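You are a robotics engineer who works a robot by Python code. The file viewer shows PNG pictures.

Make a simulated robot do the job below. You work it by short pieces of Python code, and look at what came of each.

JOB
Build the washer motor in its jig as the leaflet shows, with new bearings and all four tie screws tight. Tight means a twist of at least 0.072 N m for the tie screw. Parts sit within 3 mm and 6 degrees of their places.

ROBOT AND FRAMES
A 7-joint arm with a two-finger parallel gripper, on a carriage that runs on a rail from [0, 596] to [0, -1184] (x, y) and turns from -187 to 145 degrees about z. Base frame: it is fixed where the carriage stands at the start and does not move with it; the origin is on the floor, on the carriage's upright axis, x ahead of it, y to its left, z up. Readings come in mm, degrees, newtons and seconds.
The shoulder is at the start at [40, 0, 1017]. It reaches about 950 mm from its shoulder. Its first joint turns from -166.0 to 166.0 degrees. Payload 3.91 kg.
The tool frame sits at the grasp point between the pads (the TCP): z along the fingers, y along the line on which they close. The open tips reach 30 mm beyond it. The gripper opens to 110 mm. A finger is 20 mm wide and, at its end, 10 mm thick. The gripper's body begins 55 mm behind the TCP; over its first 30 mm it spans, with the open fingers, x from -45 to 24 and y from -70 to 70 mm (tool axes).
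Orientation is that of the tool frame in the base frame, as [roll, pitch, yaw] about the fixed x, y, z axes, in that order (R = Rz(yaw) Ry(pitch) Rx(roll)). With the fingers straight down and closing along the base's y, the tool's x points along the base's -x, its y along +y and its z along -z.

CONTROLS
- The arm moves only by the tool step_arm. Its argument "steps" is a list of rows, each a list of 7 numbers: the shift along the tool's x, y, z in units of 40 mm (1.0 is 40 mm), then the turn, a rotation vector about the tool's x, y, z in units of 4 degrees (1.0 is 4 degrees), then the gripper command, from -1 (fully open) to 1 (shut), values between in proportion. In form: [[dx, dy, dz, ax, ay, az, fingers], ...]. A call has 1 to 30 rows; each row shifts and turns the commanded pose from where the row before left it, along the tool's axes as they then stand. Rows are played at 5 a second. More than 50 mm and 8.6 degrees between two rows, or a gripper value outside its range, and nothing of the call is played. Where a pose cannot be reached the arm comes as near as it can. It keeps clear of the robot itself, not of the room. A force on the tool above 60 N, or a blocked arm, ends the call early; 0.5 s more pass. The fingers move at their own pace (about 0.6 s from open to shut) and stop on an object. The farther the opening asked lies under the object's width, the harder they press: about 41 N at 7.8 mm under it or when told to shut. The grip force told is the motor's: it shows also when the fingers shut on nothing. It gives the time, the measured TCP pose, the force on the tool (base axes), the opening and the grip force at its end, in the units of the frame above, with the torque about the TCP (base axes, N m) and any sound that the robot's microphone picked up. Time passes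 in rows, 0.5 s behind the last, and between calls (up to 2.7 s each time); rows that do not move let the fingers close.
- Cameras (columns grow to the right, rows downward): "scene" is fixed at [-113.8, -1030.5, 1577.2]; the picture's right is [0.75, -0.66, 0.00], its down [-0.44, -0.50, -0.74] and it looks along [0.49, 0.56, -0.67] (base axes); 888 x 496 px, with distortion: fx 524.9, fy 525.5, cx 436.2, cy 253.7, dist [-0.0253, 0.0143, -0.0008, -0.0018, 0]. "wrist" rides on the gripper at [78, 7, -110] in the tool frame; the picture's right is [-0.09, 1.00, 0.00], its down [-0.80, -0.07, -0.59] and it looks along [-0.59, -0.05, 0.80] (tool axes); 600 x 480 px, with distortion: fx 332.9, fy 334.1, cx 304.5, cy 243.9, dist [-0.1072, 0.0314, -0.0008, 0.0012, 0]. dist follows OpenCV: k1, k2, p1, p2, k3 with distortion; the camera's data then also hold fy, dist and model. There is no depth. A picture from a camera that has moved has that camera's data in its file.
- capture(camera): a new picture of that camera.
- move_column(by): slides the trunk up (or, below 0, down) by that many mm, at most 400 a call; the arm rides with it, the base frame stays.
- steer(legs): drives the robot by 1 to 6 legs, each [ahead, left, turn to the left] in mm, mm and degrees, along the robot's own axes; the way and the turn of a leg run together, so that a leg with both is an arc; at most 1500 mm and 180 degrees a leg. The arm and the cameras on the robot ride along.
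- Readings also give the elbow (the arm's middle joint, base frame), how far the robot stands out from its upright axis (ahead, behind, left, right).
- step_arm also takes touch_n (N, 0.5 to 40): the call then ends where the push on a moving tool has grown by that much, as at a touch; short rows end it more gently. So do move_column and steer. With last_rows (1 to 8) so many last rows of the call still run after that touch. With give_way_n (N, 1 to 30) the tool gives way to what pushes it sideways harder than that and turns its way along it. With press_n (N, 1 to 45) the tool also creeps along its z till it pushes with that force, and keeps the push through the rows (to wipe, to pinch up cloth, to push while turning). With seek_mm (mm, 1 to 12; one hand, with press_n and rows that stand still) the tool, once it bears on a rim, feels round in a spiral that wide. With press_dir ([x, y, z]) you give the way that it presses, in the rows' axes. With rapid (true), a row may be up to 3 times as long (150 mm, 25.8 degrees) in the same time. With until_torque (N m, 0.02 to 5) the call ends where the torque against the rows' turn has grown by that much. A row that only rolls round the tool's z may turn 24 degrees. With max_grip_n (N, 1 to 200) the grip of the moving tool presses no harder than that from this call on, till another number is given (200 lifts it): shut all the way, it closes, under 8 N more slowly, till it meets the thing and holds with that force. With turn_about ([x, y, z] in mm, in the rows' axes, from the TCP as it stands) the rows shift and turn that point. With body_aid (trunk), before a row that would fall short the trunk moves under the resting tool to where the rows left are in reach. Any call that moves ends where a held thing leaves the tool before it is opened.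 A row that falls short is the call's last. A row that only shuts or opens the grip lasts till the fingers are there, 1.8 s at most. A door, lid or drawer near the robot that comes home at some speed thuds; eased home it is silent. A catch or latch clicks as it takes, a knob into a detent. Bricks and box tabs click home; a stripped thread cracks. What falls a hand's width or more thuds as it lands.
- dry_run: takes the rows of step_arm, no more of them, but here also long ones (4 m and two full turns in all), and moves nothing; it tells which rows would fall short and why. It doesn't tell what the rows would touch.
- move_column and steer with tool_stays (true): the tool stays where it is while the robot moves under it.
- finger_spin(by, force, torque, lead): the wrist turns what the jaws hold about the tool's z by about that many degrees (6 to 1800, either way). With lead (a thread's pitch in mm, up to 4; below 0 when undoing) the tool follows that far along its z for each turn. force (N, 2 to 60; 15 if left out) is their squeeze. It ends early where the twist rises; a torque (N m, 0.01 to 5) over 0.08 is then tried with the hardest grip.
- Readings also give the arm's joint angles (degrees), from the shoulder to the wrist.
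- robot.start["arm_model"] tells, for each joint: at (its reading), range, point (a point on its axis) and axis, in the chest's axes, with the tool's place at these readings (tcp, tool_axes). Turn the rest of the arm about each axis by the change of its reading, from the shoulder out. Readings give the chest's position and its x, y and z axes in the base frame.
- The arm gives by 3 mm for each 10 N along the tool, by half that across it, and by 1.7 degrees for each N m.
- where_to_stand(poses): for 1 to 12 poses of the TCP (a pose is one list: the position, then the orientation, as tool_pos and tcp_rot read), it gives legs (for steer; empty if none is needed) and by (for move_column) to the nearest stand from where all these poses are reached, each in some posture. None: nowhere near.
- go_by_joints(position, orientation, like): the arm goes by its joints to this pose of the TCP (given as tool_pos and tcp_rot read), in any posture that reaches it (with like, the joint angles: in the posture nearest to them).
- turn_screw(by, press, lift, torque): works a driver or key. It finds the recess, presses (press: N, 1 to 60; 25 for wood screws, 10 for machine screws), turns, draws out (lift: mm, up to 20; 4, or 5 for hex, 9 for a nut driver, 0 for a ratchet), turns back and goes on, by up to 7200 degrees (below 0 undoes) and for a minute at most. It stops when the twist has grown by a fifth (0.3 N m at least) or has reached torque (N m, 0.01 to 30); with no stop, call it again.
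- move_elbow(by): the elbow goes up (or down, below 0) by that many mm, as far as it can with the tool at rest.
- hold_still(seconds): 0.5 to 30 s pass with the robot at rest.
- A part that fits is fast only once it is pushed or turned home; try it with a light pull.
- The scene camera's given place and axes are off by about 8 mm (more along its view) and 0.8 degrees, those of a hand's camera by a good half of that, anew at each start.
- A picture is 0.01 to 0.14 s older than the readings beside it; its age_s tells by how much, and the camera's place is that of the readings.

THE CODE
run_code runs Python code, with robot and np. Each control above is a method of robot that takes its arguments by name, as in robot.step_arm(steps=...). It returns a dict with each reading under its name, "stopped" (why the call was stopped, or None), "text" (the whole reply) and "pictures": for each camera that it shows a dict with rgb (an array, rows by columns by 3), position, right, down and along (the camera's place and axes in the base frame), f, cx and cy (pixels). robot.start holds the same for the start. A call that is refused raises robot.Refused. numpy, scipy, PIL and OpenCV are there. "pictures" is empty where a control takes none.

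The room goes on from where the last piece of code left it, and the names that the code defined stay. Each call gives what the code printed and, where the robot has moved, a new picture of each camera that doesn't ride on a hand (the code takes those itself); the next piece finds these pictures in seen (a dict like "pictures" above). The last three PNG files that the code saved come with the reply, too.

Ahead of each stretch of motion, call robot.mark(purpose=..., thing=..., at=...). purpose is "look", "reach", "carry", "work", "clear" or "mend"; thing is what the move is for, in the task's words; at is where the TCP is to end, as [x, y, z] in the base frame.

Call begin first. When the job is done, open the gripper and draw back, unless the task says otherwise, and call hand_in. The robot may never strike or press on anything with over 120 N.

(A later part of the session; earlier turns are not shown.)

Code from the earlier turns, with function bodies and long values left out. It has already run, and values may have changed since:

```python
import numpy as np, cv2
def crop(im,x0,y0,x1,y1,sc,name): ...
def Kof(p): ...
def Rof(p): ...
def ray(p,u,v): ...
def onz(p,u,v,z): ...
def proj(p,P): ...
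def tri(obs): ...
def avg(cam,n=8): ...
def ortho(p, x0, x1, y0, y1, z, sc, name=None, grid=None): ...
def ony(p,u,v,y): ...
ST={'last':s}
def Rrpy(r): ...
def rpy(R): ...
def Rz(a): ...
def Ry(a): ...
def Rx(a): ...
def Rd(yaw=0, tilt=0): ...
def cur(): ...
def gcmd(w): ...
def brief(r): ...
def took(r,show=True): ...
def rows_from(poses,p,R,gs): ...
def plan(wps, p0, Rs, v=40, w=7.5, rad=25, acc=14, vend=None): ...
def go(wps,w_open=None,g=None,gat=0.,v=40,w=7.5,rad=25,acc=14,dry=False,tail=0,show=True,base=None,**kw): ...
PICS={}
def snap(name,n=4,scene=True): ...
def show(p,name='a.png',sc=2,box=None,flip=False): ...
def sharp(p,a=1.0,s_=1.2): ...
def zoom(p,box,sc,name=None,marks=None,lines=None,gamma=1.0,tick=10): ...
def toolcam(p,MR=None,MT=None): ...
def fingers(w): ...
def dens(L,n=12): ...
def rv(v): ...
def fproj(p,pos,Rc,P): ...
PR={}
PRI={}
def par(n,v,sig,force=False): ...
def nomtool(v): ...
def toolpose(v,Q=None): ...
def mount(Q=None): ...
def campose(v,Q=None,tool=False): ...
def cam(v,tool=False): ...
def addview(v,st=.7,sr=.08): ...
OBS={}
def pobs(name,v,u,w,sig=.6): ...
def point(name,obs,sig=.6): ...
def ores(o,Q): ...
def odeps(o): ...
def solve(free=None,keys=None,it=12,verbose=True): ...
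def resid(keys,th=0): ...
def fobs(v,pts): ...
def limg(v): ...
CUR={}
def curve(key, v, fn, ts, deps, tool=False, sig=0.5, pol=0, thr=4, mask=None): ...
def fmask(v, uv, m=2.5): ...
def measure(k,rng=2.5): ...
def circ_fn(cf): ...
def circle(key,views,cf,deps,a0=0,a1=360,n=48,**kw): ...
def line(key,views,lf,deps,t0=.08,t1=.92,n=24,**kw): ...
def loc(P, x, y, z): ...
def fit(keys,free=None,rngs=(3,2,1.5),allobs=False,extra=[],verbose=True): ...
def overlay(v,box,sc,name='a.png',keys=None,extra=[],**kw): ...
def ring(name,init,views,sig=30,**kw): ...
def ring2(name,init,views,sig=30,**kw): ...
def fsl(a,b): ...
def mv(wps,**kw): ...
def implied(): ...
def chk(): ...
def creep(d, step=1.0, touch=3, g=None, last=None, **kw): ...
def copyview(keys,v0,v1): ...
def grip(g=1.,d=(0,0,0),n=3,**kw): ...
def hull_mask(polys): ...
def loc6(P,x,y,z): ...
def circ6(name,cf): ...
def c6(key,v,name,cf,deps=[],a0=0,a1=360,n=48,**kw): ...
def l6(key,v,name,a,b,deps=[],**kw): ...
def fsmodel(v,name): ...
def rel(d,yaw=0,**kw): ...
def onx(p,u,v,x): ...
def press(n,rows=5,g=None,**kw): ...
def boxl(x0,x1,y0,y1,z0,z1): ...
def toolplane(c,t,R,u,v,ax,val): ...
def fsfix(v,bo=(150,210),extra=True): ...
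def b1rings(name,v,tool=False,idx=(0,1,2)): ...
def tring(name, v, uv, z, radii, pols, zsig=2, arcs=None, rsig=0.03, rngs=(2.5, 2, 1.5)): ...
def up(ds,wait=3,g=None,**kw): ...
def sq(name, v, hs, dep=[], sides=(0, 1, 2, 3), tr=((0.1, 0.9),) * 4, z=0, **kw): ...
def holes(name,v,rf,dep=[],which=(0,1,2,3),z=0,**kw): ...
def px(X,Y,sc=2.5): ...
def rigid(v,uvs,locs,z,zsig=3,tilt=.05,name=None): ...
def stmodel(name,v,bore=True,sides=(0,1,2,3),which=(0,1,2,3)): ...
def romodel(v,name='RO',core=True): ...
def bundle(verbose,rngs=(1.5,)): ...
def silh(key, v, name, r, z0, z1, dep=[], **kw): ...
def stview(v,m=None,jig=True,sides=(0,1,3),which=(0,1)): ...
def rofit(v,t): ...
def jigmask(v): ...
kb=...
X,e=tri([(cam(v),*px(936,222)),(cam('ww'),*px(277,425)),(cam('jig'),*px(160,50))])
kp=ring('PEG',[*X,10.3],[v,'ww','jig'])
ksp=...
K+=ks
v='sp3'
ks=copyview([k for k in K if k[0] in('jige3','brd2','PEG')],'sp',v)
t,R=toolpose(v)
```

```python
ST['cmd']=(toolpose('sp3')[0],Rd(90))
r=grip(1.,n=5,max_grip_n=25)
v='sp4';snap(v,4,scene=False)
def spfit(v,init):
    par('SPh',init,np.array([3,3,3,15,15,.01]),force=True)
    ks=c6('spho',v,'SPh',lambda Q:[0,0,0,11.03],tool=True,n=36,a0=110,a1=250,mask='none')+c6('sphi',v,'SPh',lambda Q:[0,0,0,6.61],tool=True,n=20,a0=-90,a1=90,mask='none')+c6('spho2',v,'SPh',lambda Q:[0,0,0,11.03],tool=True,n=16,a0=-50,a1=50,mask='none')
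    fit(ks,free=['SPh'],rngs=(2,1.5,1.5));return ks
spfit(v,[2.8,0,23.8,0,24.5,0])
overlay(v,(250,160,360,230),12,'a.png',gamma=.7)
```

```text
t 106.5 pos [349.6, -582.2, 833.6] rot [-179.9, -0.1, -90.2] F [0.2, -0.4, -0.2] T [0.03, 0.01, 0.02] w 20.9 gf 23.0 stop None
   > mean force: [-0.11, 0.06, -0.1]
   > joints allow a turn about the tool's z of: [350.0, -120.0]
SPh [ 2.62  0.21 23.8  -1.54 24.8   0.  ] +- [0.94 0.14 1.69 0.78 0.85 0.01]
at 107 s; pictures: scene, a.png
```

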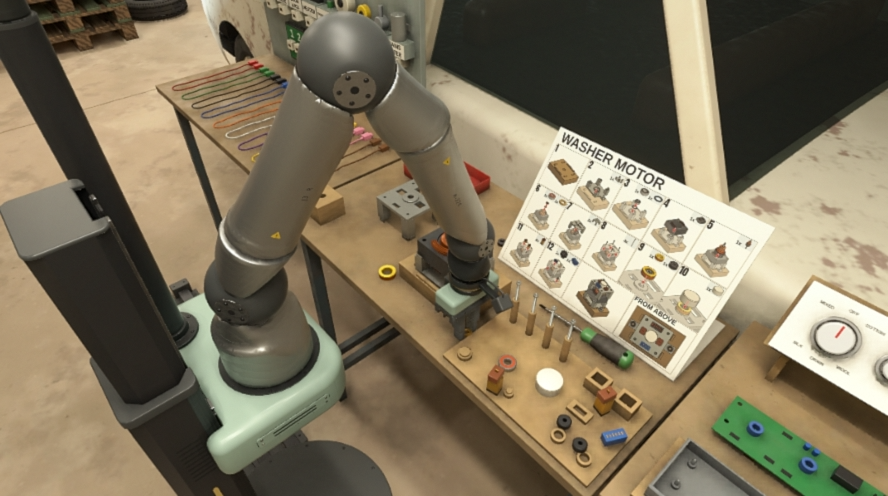

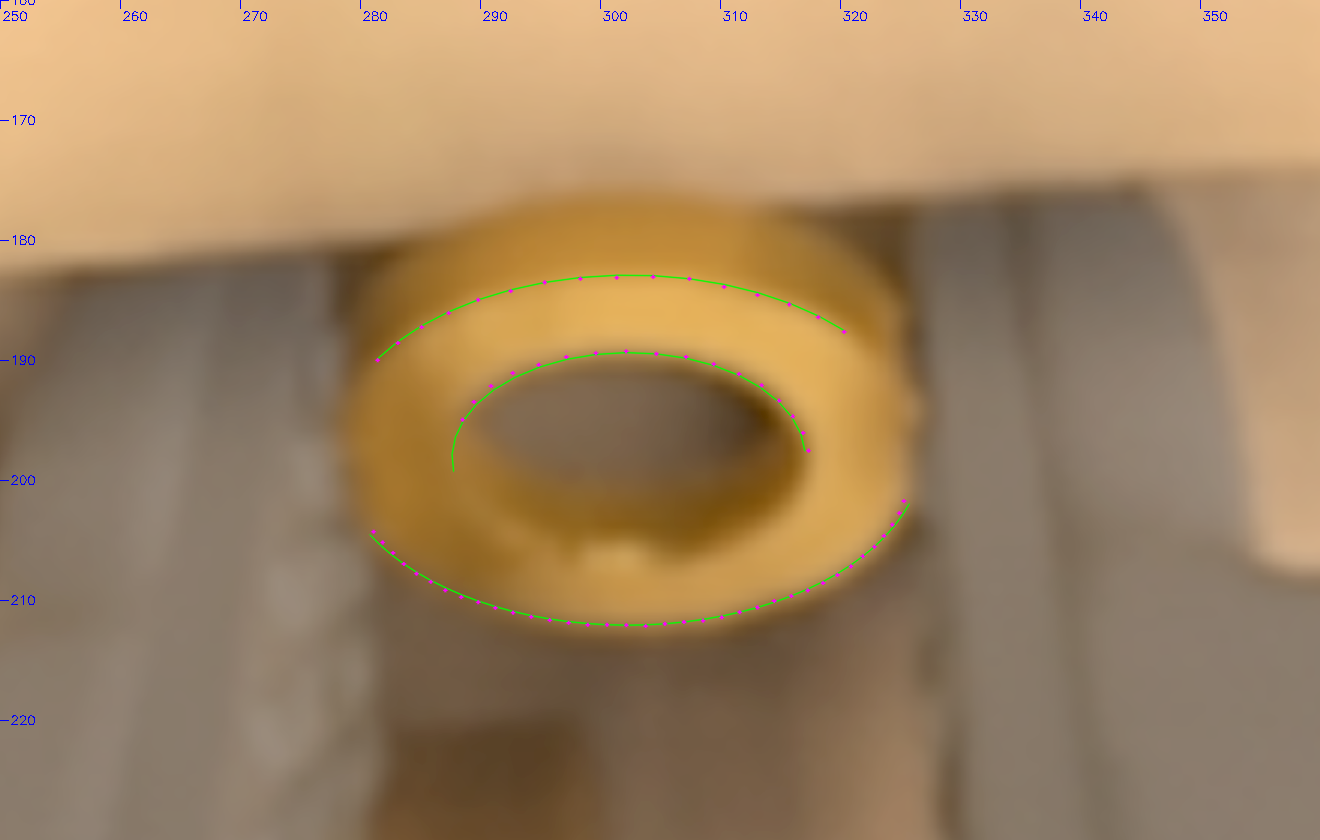

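```python
Rt=Rx(24.6)@Rd(90);h=np.array([2.75,.1,23.8])
tgt=np.array([420.6,-473.5,1001.])-Rt@h;print(tgt)
robot.mark(purpose="carry",thing="brass spacer",at=[420.6,-481,985])
p0=ST['cmd'][0]
wp=[([p0[0],p0[1],880],Rd(90)),([365,-565,1050],Rx(14)@Rd(90)),(tgt+[0,0,28],Rt),(tgt,Rt)]
mv(wp,dry=True)
r=mv(wp,rad=[18,40,20],v=32,acc=8);chk();print(r['joint angles'])
v='sp5';snap(v,6);addview(v)
show(PICS[v],'a.png',2.5,(0,0,600,330));zoom(PICS['S_'+v],(410,170,510,290),9,'b.png',gamma=.8)
```

```text
[ 420.7  -480.91 1023.78]
12 every row is in reach
t 109.8 pos [420.6, -483.6, 1026.0] rot [-179.9, 24.7, -90.0] F [0.6, 0.2, -0.3] T [-0.02, -0.01, 0.01] w 20.9 gf 22.9 stop None
   > joints allow a turn about the tool's z of: [290.0, -140.0]
  cmd [ 420.7  -480.91 1023.78] pic-cmd [-0.27 -1.05  0.59] rot [ 0.16 -0.02  0.19] read-cmd [-0.1  -2.69  2.22]
[62.8, 11.4, 47.2, 117.7, 17.5, 62.4, -114.7]
at 110 s; pictures: scene, a.png, b.png
```

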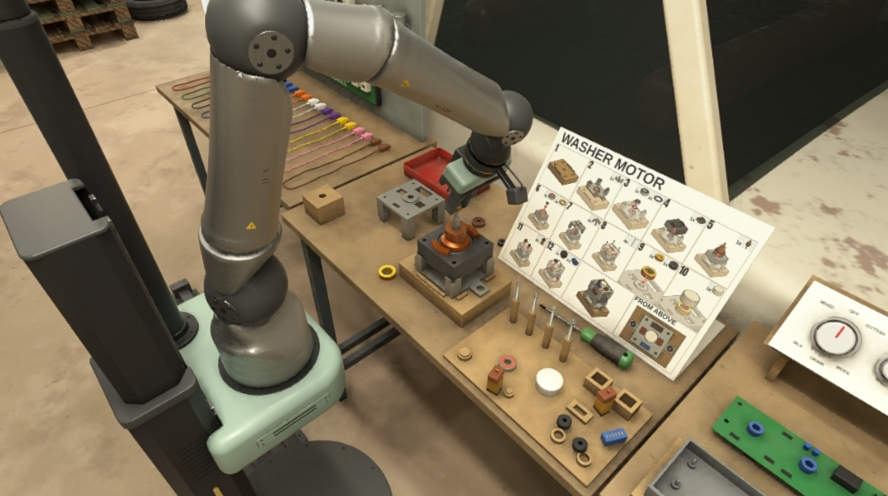

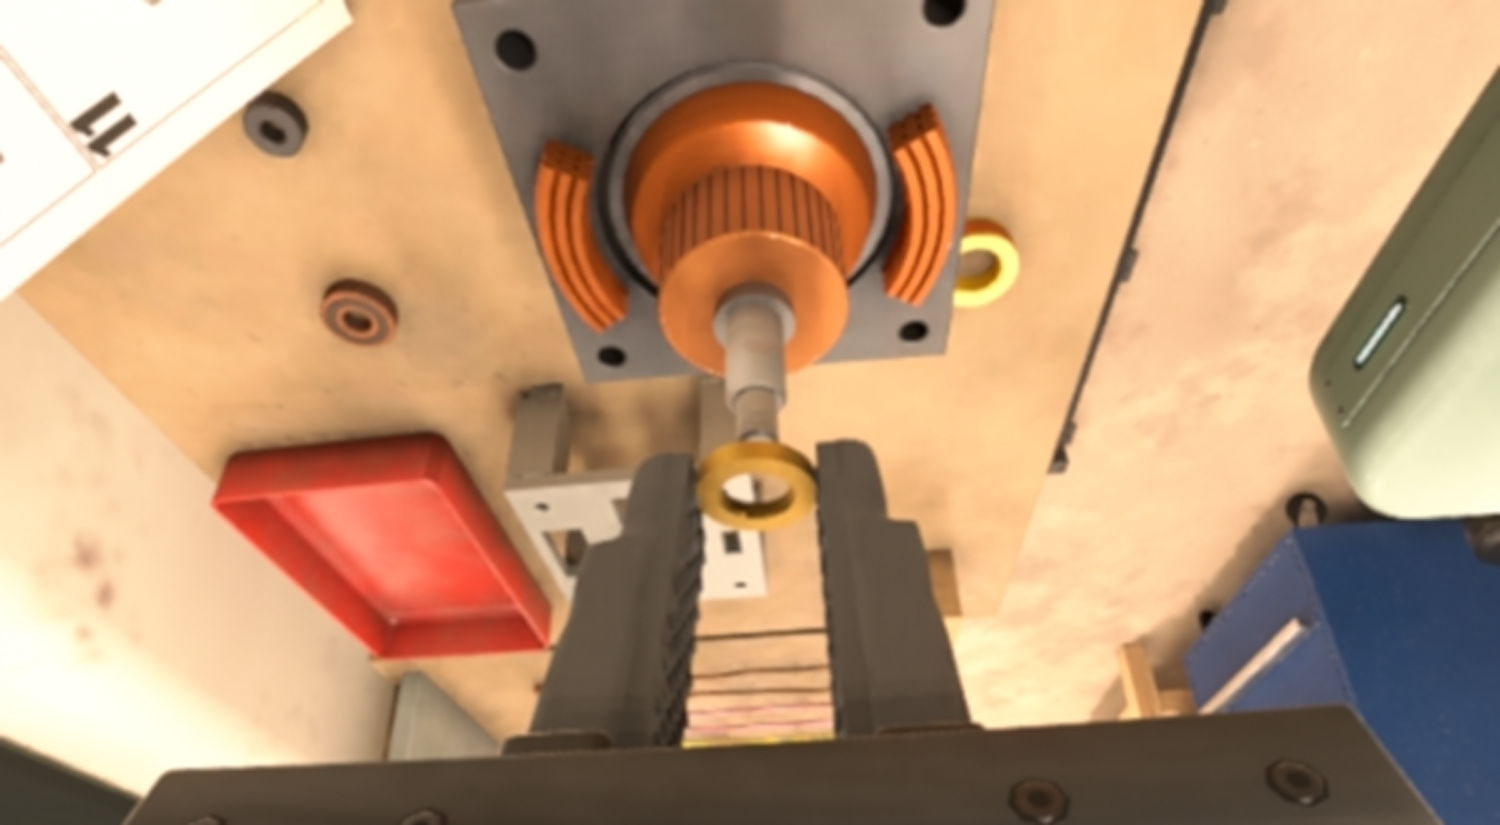

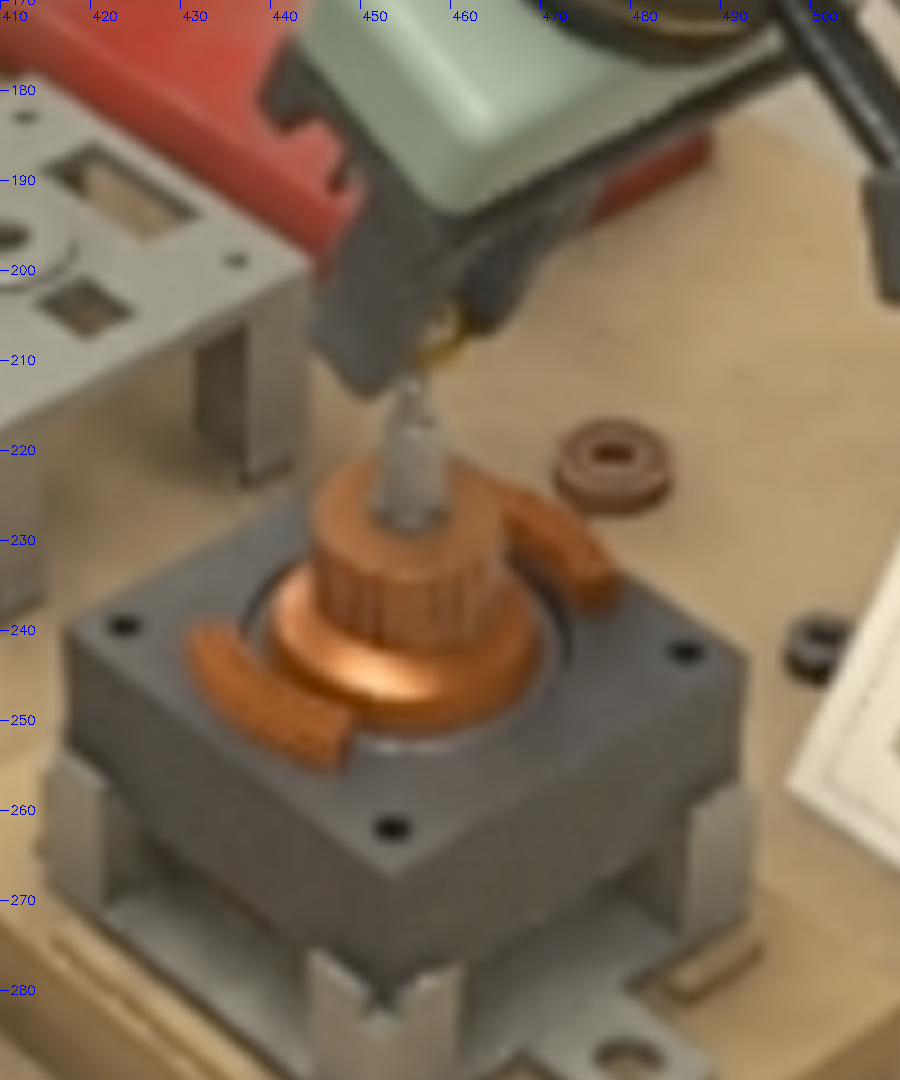

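```python
v='sp5';Sv='S_sp5'
ks=sq('ST2',v,lambda Q:Q['STd'][0],['STd'],sides=(0,1,2),tr=((.03,.25),(.03,.2),(.75,.97),(0,1)))+holes('ST2',v,lambda Q:Q['STd'][1],['STd'])
ks+=l6('st2x',v,'ST2',lambda Q:(Q['STd'][0],50,0),lambda Q:(Q['STd'][0],25,0),['STd'])+l6('st2y',v,'ST2',lambda Q:(-Q['STd'][0],50,0),lambda Q:(-Q['STd'][0],35,0),['STd'])+l6('st2z',v,'ST2',lambda Q:(50,Q['STd'][0],0),lambda Q:(33,Q['STd'][0],0),['STd'])
fit(ks,free=['v_'+v],rngs=(4,2,1.5));K+=ks
bundle(['mount','ST2','v_sp5'])
par('RO2',[420.5,-473.3,953.3,0,0,0],np.array([3,3,.3,1.5,1.5,.01]),force=True)
def ro2(v,a=(0,360),sh=(6,20),tip=None):
    ks=c6('r2c',v,'RO2',lambda Q:[0,0,0,20.02],a0=a[0],a1=a[1],n=48)
    if sh: ks+=silh('r2s',v,'RO2',5.98,*sh)
    if tip: ks+=silh('r2t',v,'RO2',4.0,*tip)
    return ks
kr=ro2(v,(120,420),(8,22),(27,32))+silh('r2s',Sv,'RO2',5.98,6,18)+silh('r2cs',Sv,'RO2',20,-16,-2)
fit(kr,free=['RO2'],rngs=(3,2,1.5))
spfit(v,[2.7,0.1,23.8,0,24.5,0]);PRI['SPh'][1][2]=.2;fit([k for k in CUR if k[1]==v and k[0].startswith('sph')],free=['SPh'],rngs=(1.5,))
t,R=toolpose(v);print('ring',t+R@PR['SPh'][:3],'normal',R@rv(PR['SPh'][3:])@[0,0,-1],'shaft top',loc6(PR['RO2'],0,0,35),'step',loc6(PR['RO2'],0,0,24))
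overlay(v,(170,0,420,230),5.5,'a.png')
```

```text
v_sp5 [ 0.35  0.34 -0.03  0.08 -0.    0.  ] +- [0.15 0.16 0.14 0.06 0.07 0.05]
ST2 [ 420.87 -472.91  918.45   -0.01   -0.     -0.15] +- [0.31 0.22 0.31 0.03 0.03 0.09]
mount [-2.42  1.73  2.42  0.38 -0.53  0.01] +- [0.33 0.19 0.15 0.04 0.05 0.06]
v_sp5 [ 0.36  0.01 -0.    0.06 -0.   -0.  ] +- [0.33 0.36 0.31 0.07 0.07 0.06]
RO2 [ 420.15 -473.59  953.46    0.01    0.15   -0.  ] +- [0.1  0.23 0.24 0.66 0.24 0.01]
SPh [ 2.61  0.15 23.85 -1.88 25.16  0.  ] +- [0.92 0.16 1.68 0.84 0.85 0.01]
SPh [ 2.63  0.17 23.8  -1.89 25.14  0.  ] +- [0.13 0.11 0.2  0.85 0.5  0.01]
ring [ 420.6  -474.35 1001.66] normal [0.03 0.01 1.  ] shaft top [ 420.24 -473.6   988.46] step [ 420.21 -473.59  977.46]
at 110 s; pictures: a.png
```

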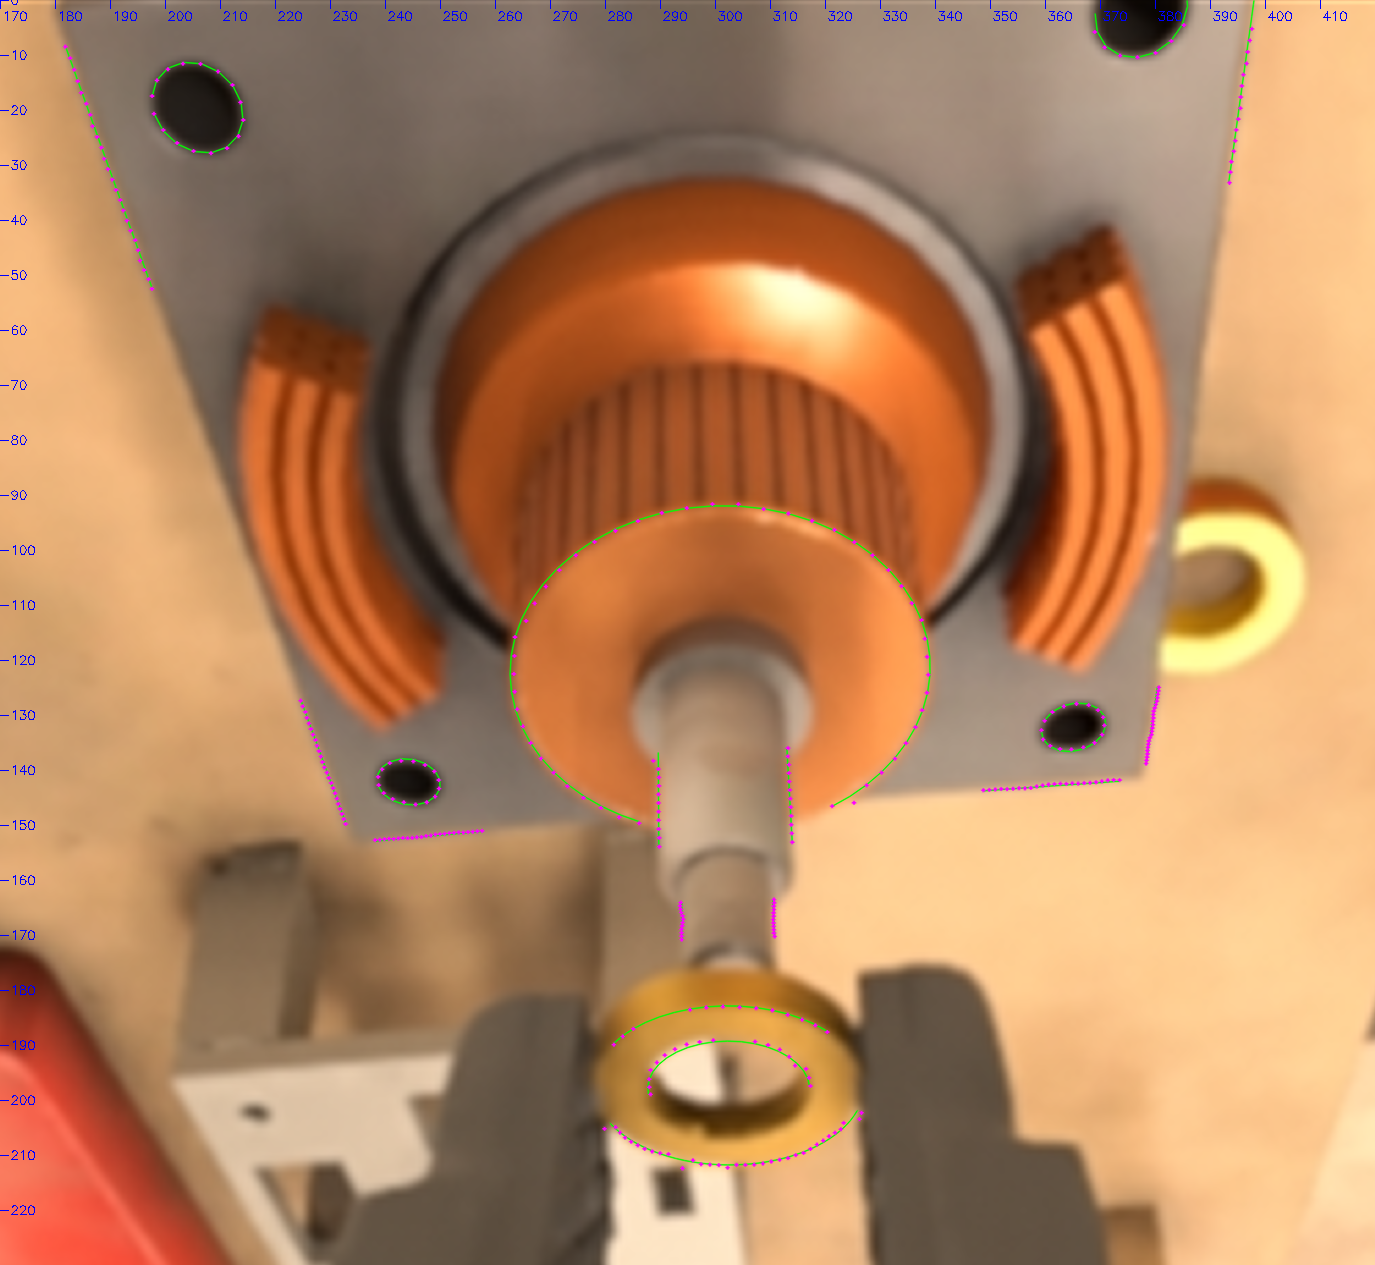

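```python
r=rel([-.4,.8,-8],v=10,acc=6)
r=creep([0,0,-34],step=1.8,touch=3);chk()
v='sp6';snap(v,4,scene=False);addview(v)
ks=copyview([k for k in ks if k[0].startswith('ST2h')],'sp5',v)+c6('r2c',v,'RO2',lambda Q:[0,0,0,20.02],a0=215,a1=325,n=24)
fit(ks,free=['v_'+v],rngs=(4,2,1.5))
spfit(v,[2.7,0.1,23.8,0,24.5,0]);PRI['SPh'][1][2]=.2;fit([k for k in CUR if k[1]==v and k[0].startswith('sph')],free=['SPh'],rngs=(1.5,))
t,R=toolpose(v);print(t,'ring',t+R@PR['SPh'][:3])
overlay(v,(150,20,450,280),5,'a.png')
```

```text
t 110.9 pos [420.9, -483.0, 1016.2] rot [-179.9, 24.7, -90.0] F [-0.2, -1.0, 0.6] T [-0.01, -0.05, 0.01] w 20.9 gf 23.4 stop None
   > joints allow a turn about the tool's z of: [290.0, -140.0]
t 115.4 pos [420.1, -480.9, 984.1] rot [-179.9, 24.7, -90.0] F [0.5, -0.9, 1.6] T [-0.02, 0.03, 0.0] w 20.9 gf 23.0 stop stopped in row 19: the force on the tool changed by as much as was asked; the commanded pose now lies on the row's line, as far along as the tool got
   > joints allow a turn about the tool's z of: [300.0, -140.0]
   > stopped in row 19: the force on the tool changed by as much as was asked; the commanded pose now lies on the row's line, as far along as the tool got
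  cmd [ 420.3  -480.11 1015.78] pic-cmd [ -0.2    0.38 -31.22] rot [0.01 0.01 0.23] read-cmd [ -0.2   -0.79 -31.68]
v_sp6 [ 0.41 -0.7   0.12 -0.01  0.01 -0.01] +- [0.11 0.14 0.16 0.06 0.07 0.06]
SPh [ 3.46  0.12 22.37 -0.57 26.15  0.  ] +- [0.89 0.14 1.58 0.71 0.96 0.01]
SPh [ 2.69  0.02 23.78 -0.62 25.44  0.  ] +- [0.13 0.1  0.2  0.73 0.58 0.01]
[ 420.52 -480.42  984.68] ring [ 420.46 -472.97  961.93]
at 115 s; pictures: scene, a.png
```

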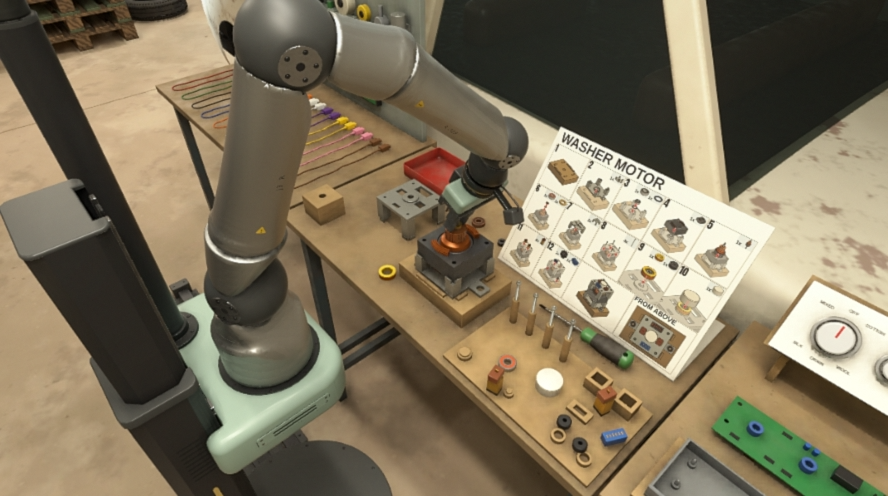

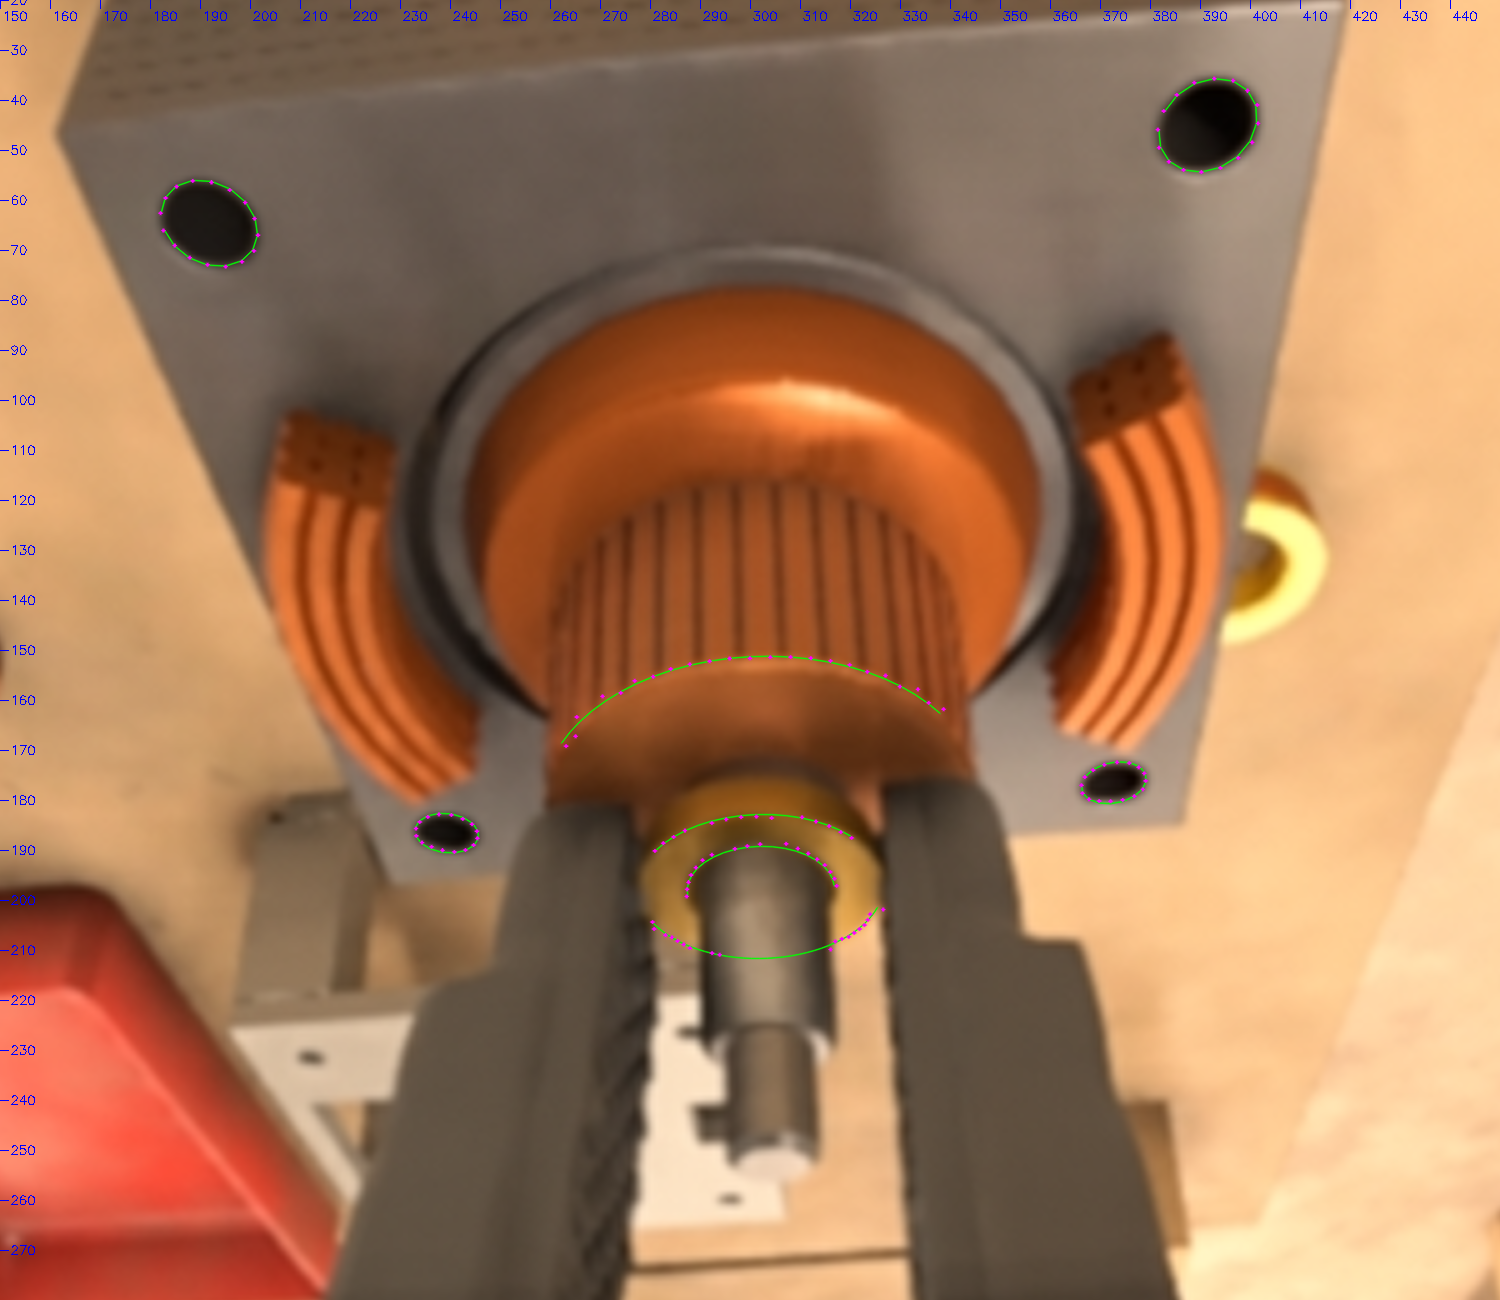

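```python
robot.mark(purpose="clear",thing="brass spacer",at=[420.5,-485,1030])
ST['cmd']=(toolpose('sp6')[0],ST['cmd'][1])
r=grip(gcmd(46),(0,0,.6),n=2,max_grip_n=200)
v='sp7';snap(v,4,scene=False)
robot.mark(purpose="reach",thing="new rear bearing",at=[352,-685.8,843])
p0,Rt=ST['cmd']
wp=[(p0+[0,-10,50],Rt),([372,-610,1015],Rd(62)),([352,-685.8,940],Rd(45)),([352,-685.8,870],Rd(45))]
r=mv(wp,rad=[22,50,30],v=40,w=8.2,acc=10);chk();print(r['joint angles'])
v='b2';snap(v,6);addview(v)
show(PICS[v],'a.png',2.5,(0,0,600,330));zoom(PICS['sp7'],(230,130,380,270),7,'b.png',gamma=.8)
```

```text
t 116.2 pos [420.1, -480.9, 984.2] rot [-180.0, 24.7, -90.0] F [0.0, 0.3, -0.5] T [0.0, -0.01, 0.01] w 45.6 gf 0.1 stop None
   > joints allow a turn about the tool's z of: [300.0, -140.0]
t 119.5 pos [351.6, -685.8, 869.5] rot [-179.9, 0.0, -134.8] F [-0.1, 1.0, -0.1] T [0.01, -0.02, 0.01] w 45.6 gf 0.0 stop None
   > joints allow a turn about the tool's z of: [310.0, -150.0]
  cmd [ 352.  -685.8  870. ] pic-cmd [-0.95 -0.4  -0.14] rot [-0.07 -0.03  0.28] read-cmd [-0.4  0.  -0.5]
[61.9, 24.0, 25.7, 125.4, -18.4, 34.1, -67.8]
at 120 s; pictures: scene, a.png, b.png
```

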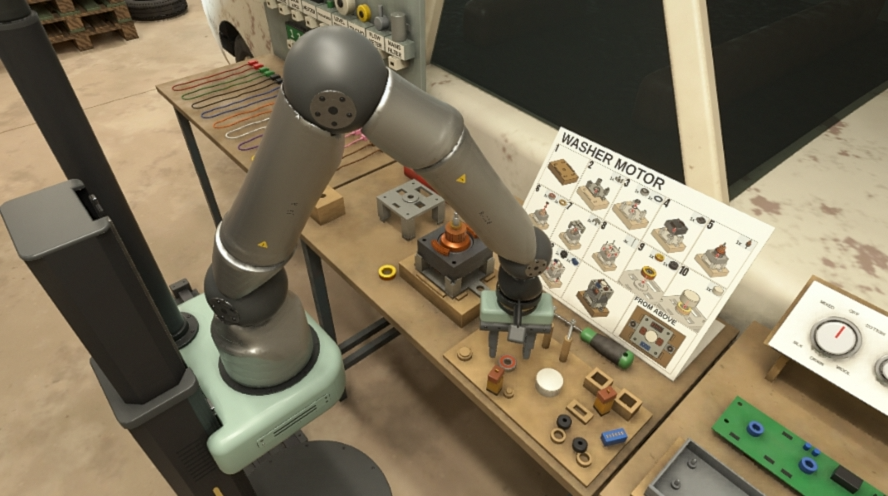

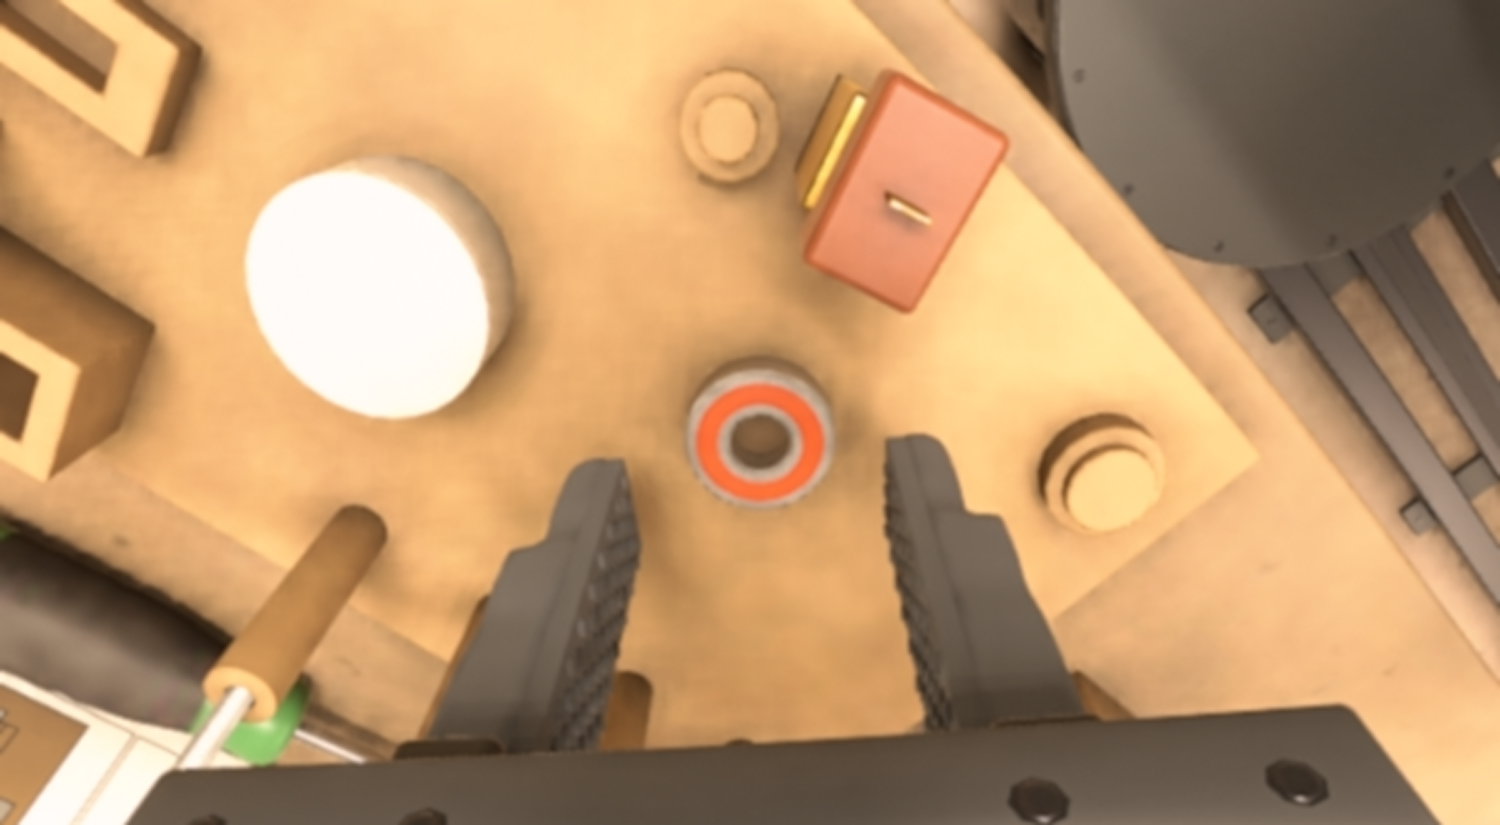

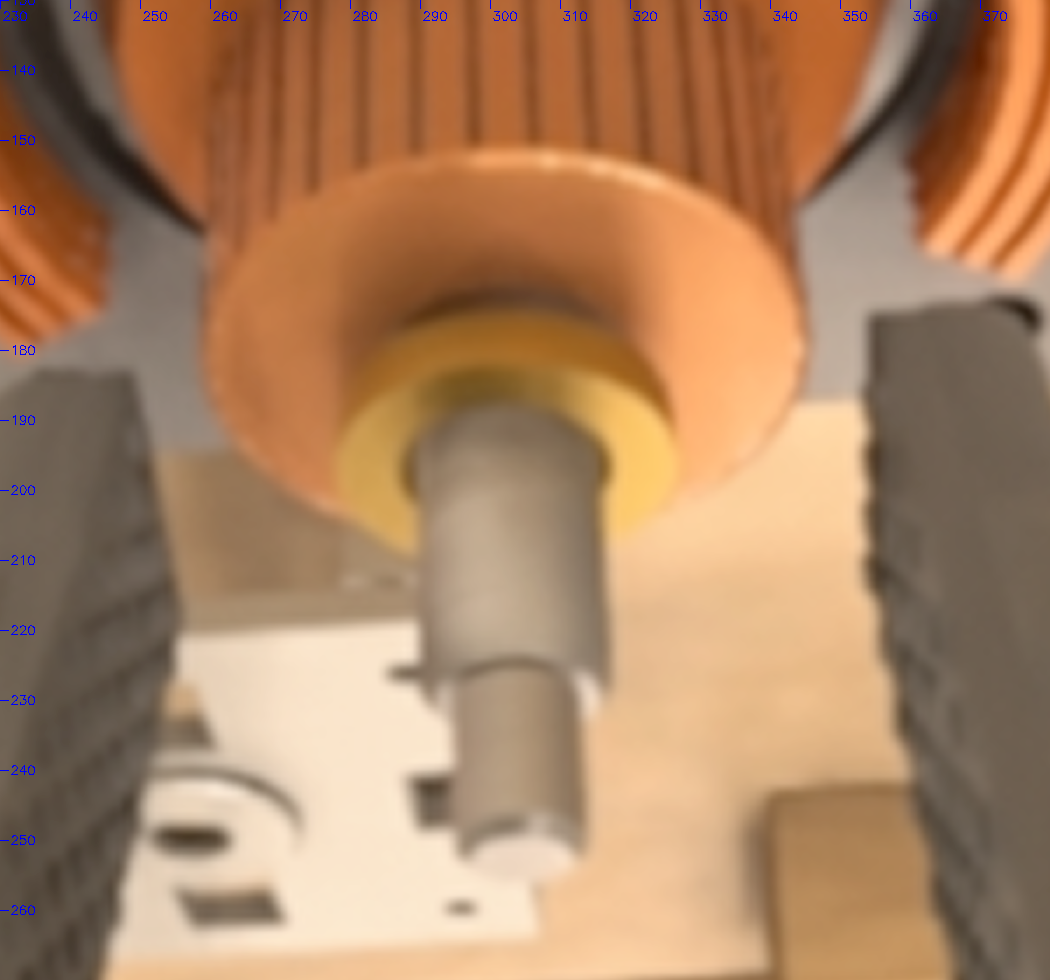

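```python
v='b2'
ks=copyview([('PEG','sp')],'sp',v);fit(ks,free=['v_'+v],rngs=(3,2,1.5))
par('B2',[351.5,-686,818,13.7,8.7],np.array([3,3,3,1,1]),force=True)
for k in list(CUR):
    if k[0].startswith('B2'): CUR.pop(k);OBS.pop(k,None)
k2=[]
for i in(0,1): k2+=circle('B2_%d'%i,['b2','jig','ro3'],lambda Q,i=i:Q['B2'][[0,1,2,3+i]],['B2'],sig=.6)
fit(k2,free=['B2'],rngs=(2,1.5));K+=ks+k2
bundle(['mount','B2','v_b2'])
t,R=toolpose(v);print(t,R.T@(PR['B2'][:3]-t))
overlay(v,(250,130,360,220),10,'a.png')
```

```text
v_b2 [ 0.61  0.19  0.12  0.   -0.   -0.01] +- [0.19 0.41 0.57 0.08 0.08 0.08]
B2 [ 351.99 -685.6   818.45   13.29    8.85] +- [0.1  0.1  0.17 0.09 0.09]
B2 [ 351.85 -685.61  818.45   13.28    8.84] +- [0.36 0.35 0.44 0.1  0.09]
mount [-2.46  1.75  2.42  0.39 -0.53  0.03] +- [0.33 0.19 0.15 0.04 0.05 0.06]
v_b2 [ 0.5   0.24 -0.06 -0.   -0.   -0.01] +- [0.32 0.43 0.47 0.08 0.08 0.08]
[ 351.55 -685.96  869.81] [-0.49  0.1  51.36]
at 120 s; pictures: a.png
```

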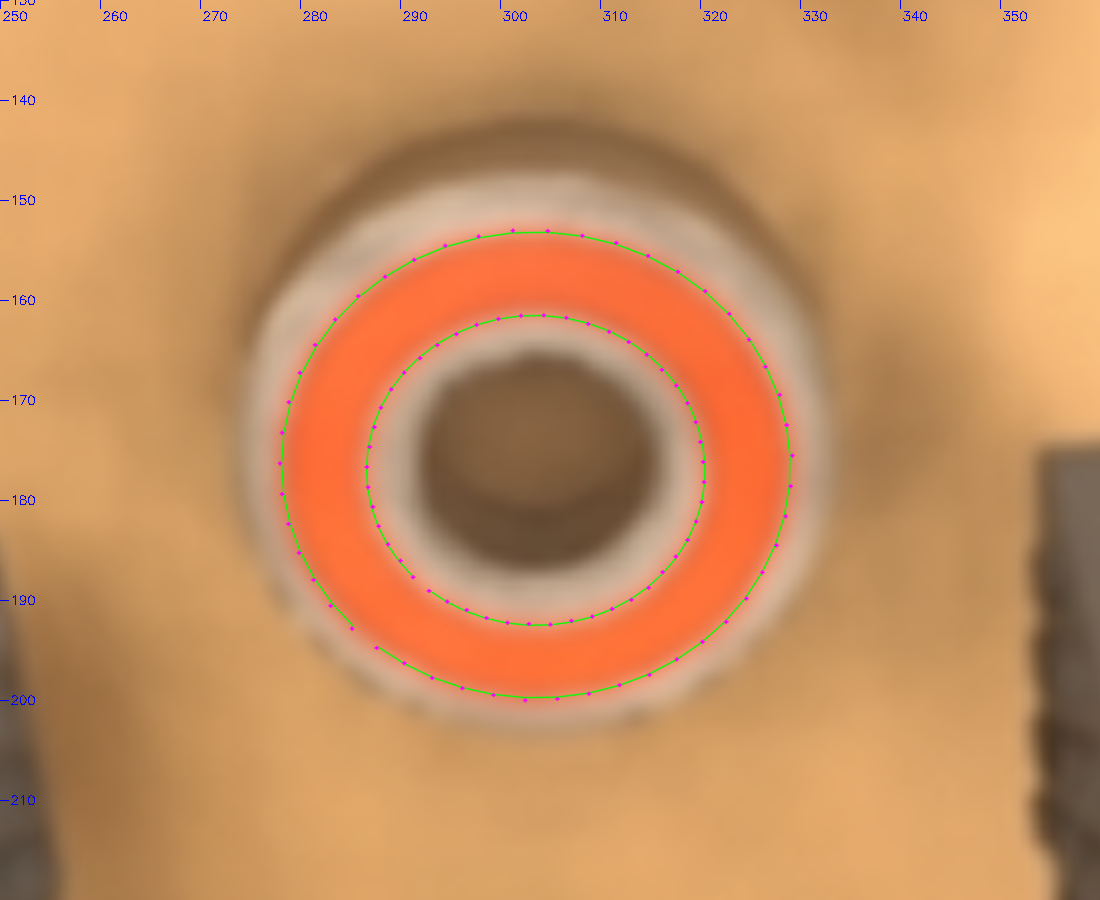

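```python
r=rel([.3,.35,-30],v=20,acc=8)
r=grip(1.,n=3)
robot.mark(purpose="carry",thing="new rear bearing",at=[420.3,-473.4,993])
ST['cmd']=(np.array([351.85,-685.6,839.8]),Rd(45.2))
wp=[([352,-685.6,930],Rd(45)),([385,-590,1050],Rd(20)),([420.3,-473.4,1050],Rd(0)),([420.3,-473.4,1027],Rd(0))]
r=mv(wp,rad=[40,45,20],v=38,acc=9);chk()
v='b2b';snap(v,6);addview(v)
ks=stview(v,None,sides=(0,1,3));fit(ks,free=['v_'+v],rngs=(3,2,1.5));K+=ks
k3=tring('B2t',v,(303,203),21.5,[13.28,8.84],[0,0],zsig=.6,rngs=(2.5,1.5,1.5))
t,R=toolpose(v)
k4=c6('r2c',v,'RO2',lambda Q:[0,0,0,20.02],a0=95,a1=265,n=36)
PRI['RO2']=(PR['RO2'].copy(),np.array([2,2,.2,.01,.01,.01]));fit(k4,free=['RO2'],rngs=(2,1.5))
print(t,rpy(R),'bearing',t+R@PR['B2t'][:3],'shaft',loc6(PR['RO2'],0,0,24))
overlay(v,(170,20,440,280),5,'a.png')
```

```text
t 120.6 pos [351.8, -686.3, 839.4] rot [-180.0, -0.1, -134.8] F [-1.0, -0.3, -0.2] T [0.0, -0.06, -0.03] w 45.6 gf 0.1 stop None
   > joints allow a turn about the tool's z of: [310.0, -150.0]
t 121.6 pos [351.6, -686.3, 839.4] rot [-179.9, -0.2, -135.1] F [0.9, -0.3, 0.2] T [-0.05, -0.03, 0.02] w 30.5 gf 40.7 stop None
   > mean force: [-0.24, -0.11, 0.25]
   > joints allow a turn about the tool's z of: [310.0, -150.0]
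t 125.0 pos [420.7, -474.6, 1027.3] rot [-180.0, 0.4, 179.8] F [0.7, 0.4, -1.0] T [0.01, 0.0, -0.01] w 30.5 gf 40.5 stop None
   > joints allow a turn about the tool's z of: [170.0, -230.0]
  cmd [ 420.3 -473.4 1027. ] pic-cmd [ 0.22 -0.49 -0.53] rot [ 0.07 -0.42  0.06] read-cmd [ 0.4 -1.2  0.3]
v_b2b [ 0.    0.4  -0.16  0.03  0.01 -0.01] +- [0.15 0.15 0.23 0.06 0.06 0.05]
B2t [ 1.77  0.71 21.53 13.28  8.84] +- [0.3  0.11 0.5  0.03 0.03]
RO2 [ 419.97 -473.57  953.45    0.01    0.15   -0.  ] +- [0.15 0.15 0.2  0.01 0.01 0.01]
[ 420.52 -473.48 1026.31] [ 179.9     0.42 -179.95] bearing [ 418.91 -472.74 1004.77] shaft [ 420.04 -473.58  977.45]
at 125 s; pictures: scene, a.png
```

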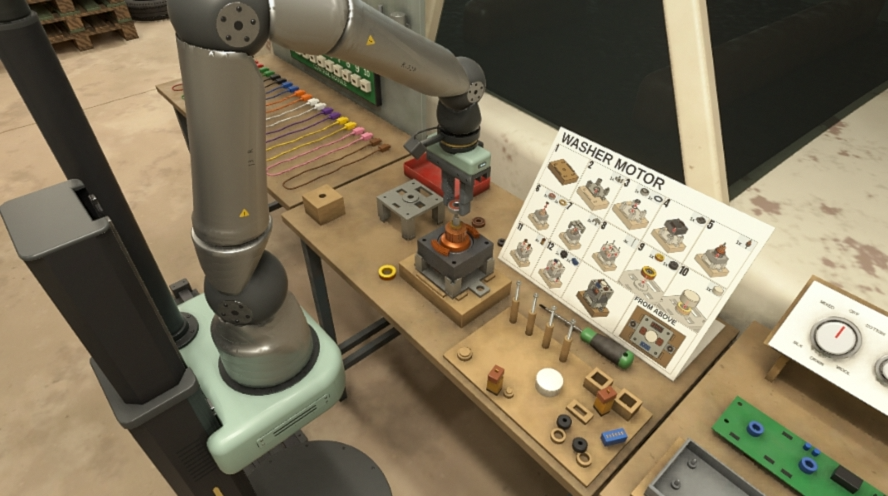

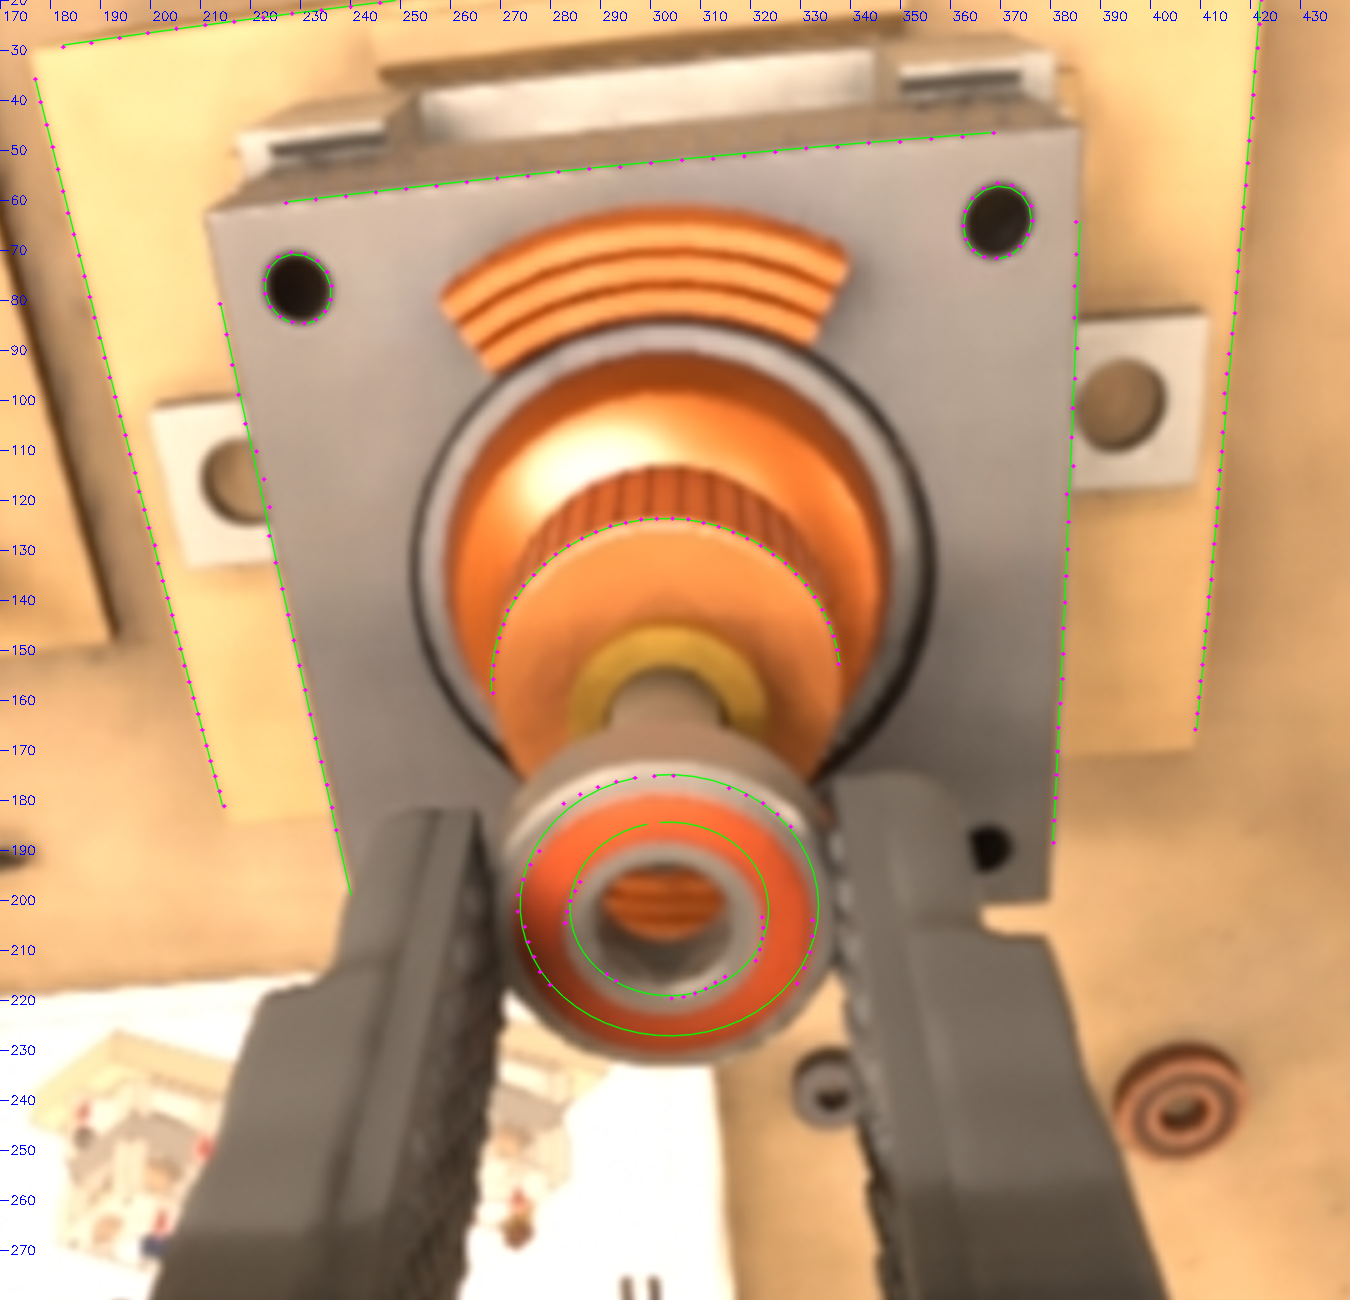

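```python
k3=tring('B2t',v,(302.3,205.3),21.5,[13.28,8.84],[0,0],zsig=.6,rngs=(1.8,1.5,1.2))
print(t,rpy(R),'bearing',t+R@PR['B2t'][:3],'shaft',loc6(PR['RO2'],0,0,24))
overlay(v,(250,160,360,250),10,'a.png')
```

```text
B2t [ 0.1   0.09 21.21 13.29  8.84] +- [0.28 0.09 0.47 0.03 0.03]
[ 420.52 -473.48 1026.31] [ 179.9     0.42 -179.95] bearing [ 420.58 -473.36 1005.1 ] shaft [ 420.04 -473.58  977.45]
at 125 s; pictures: a.png
```

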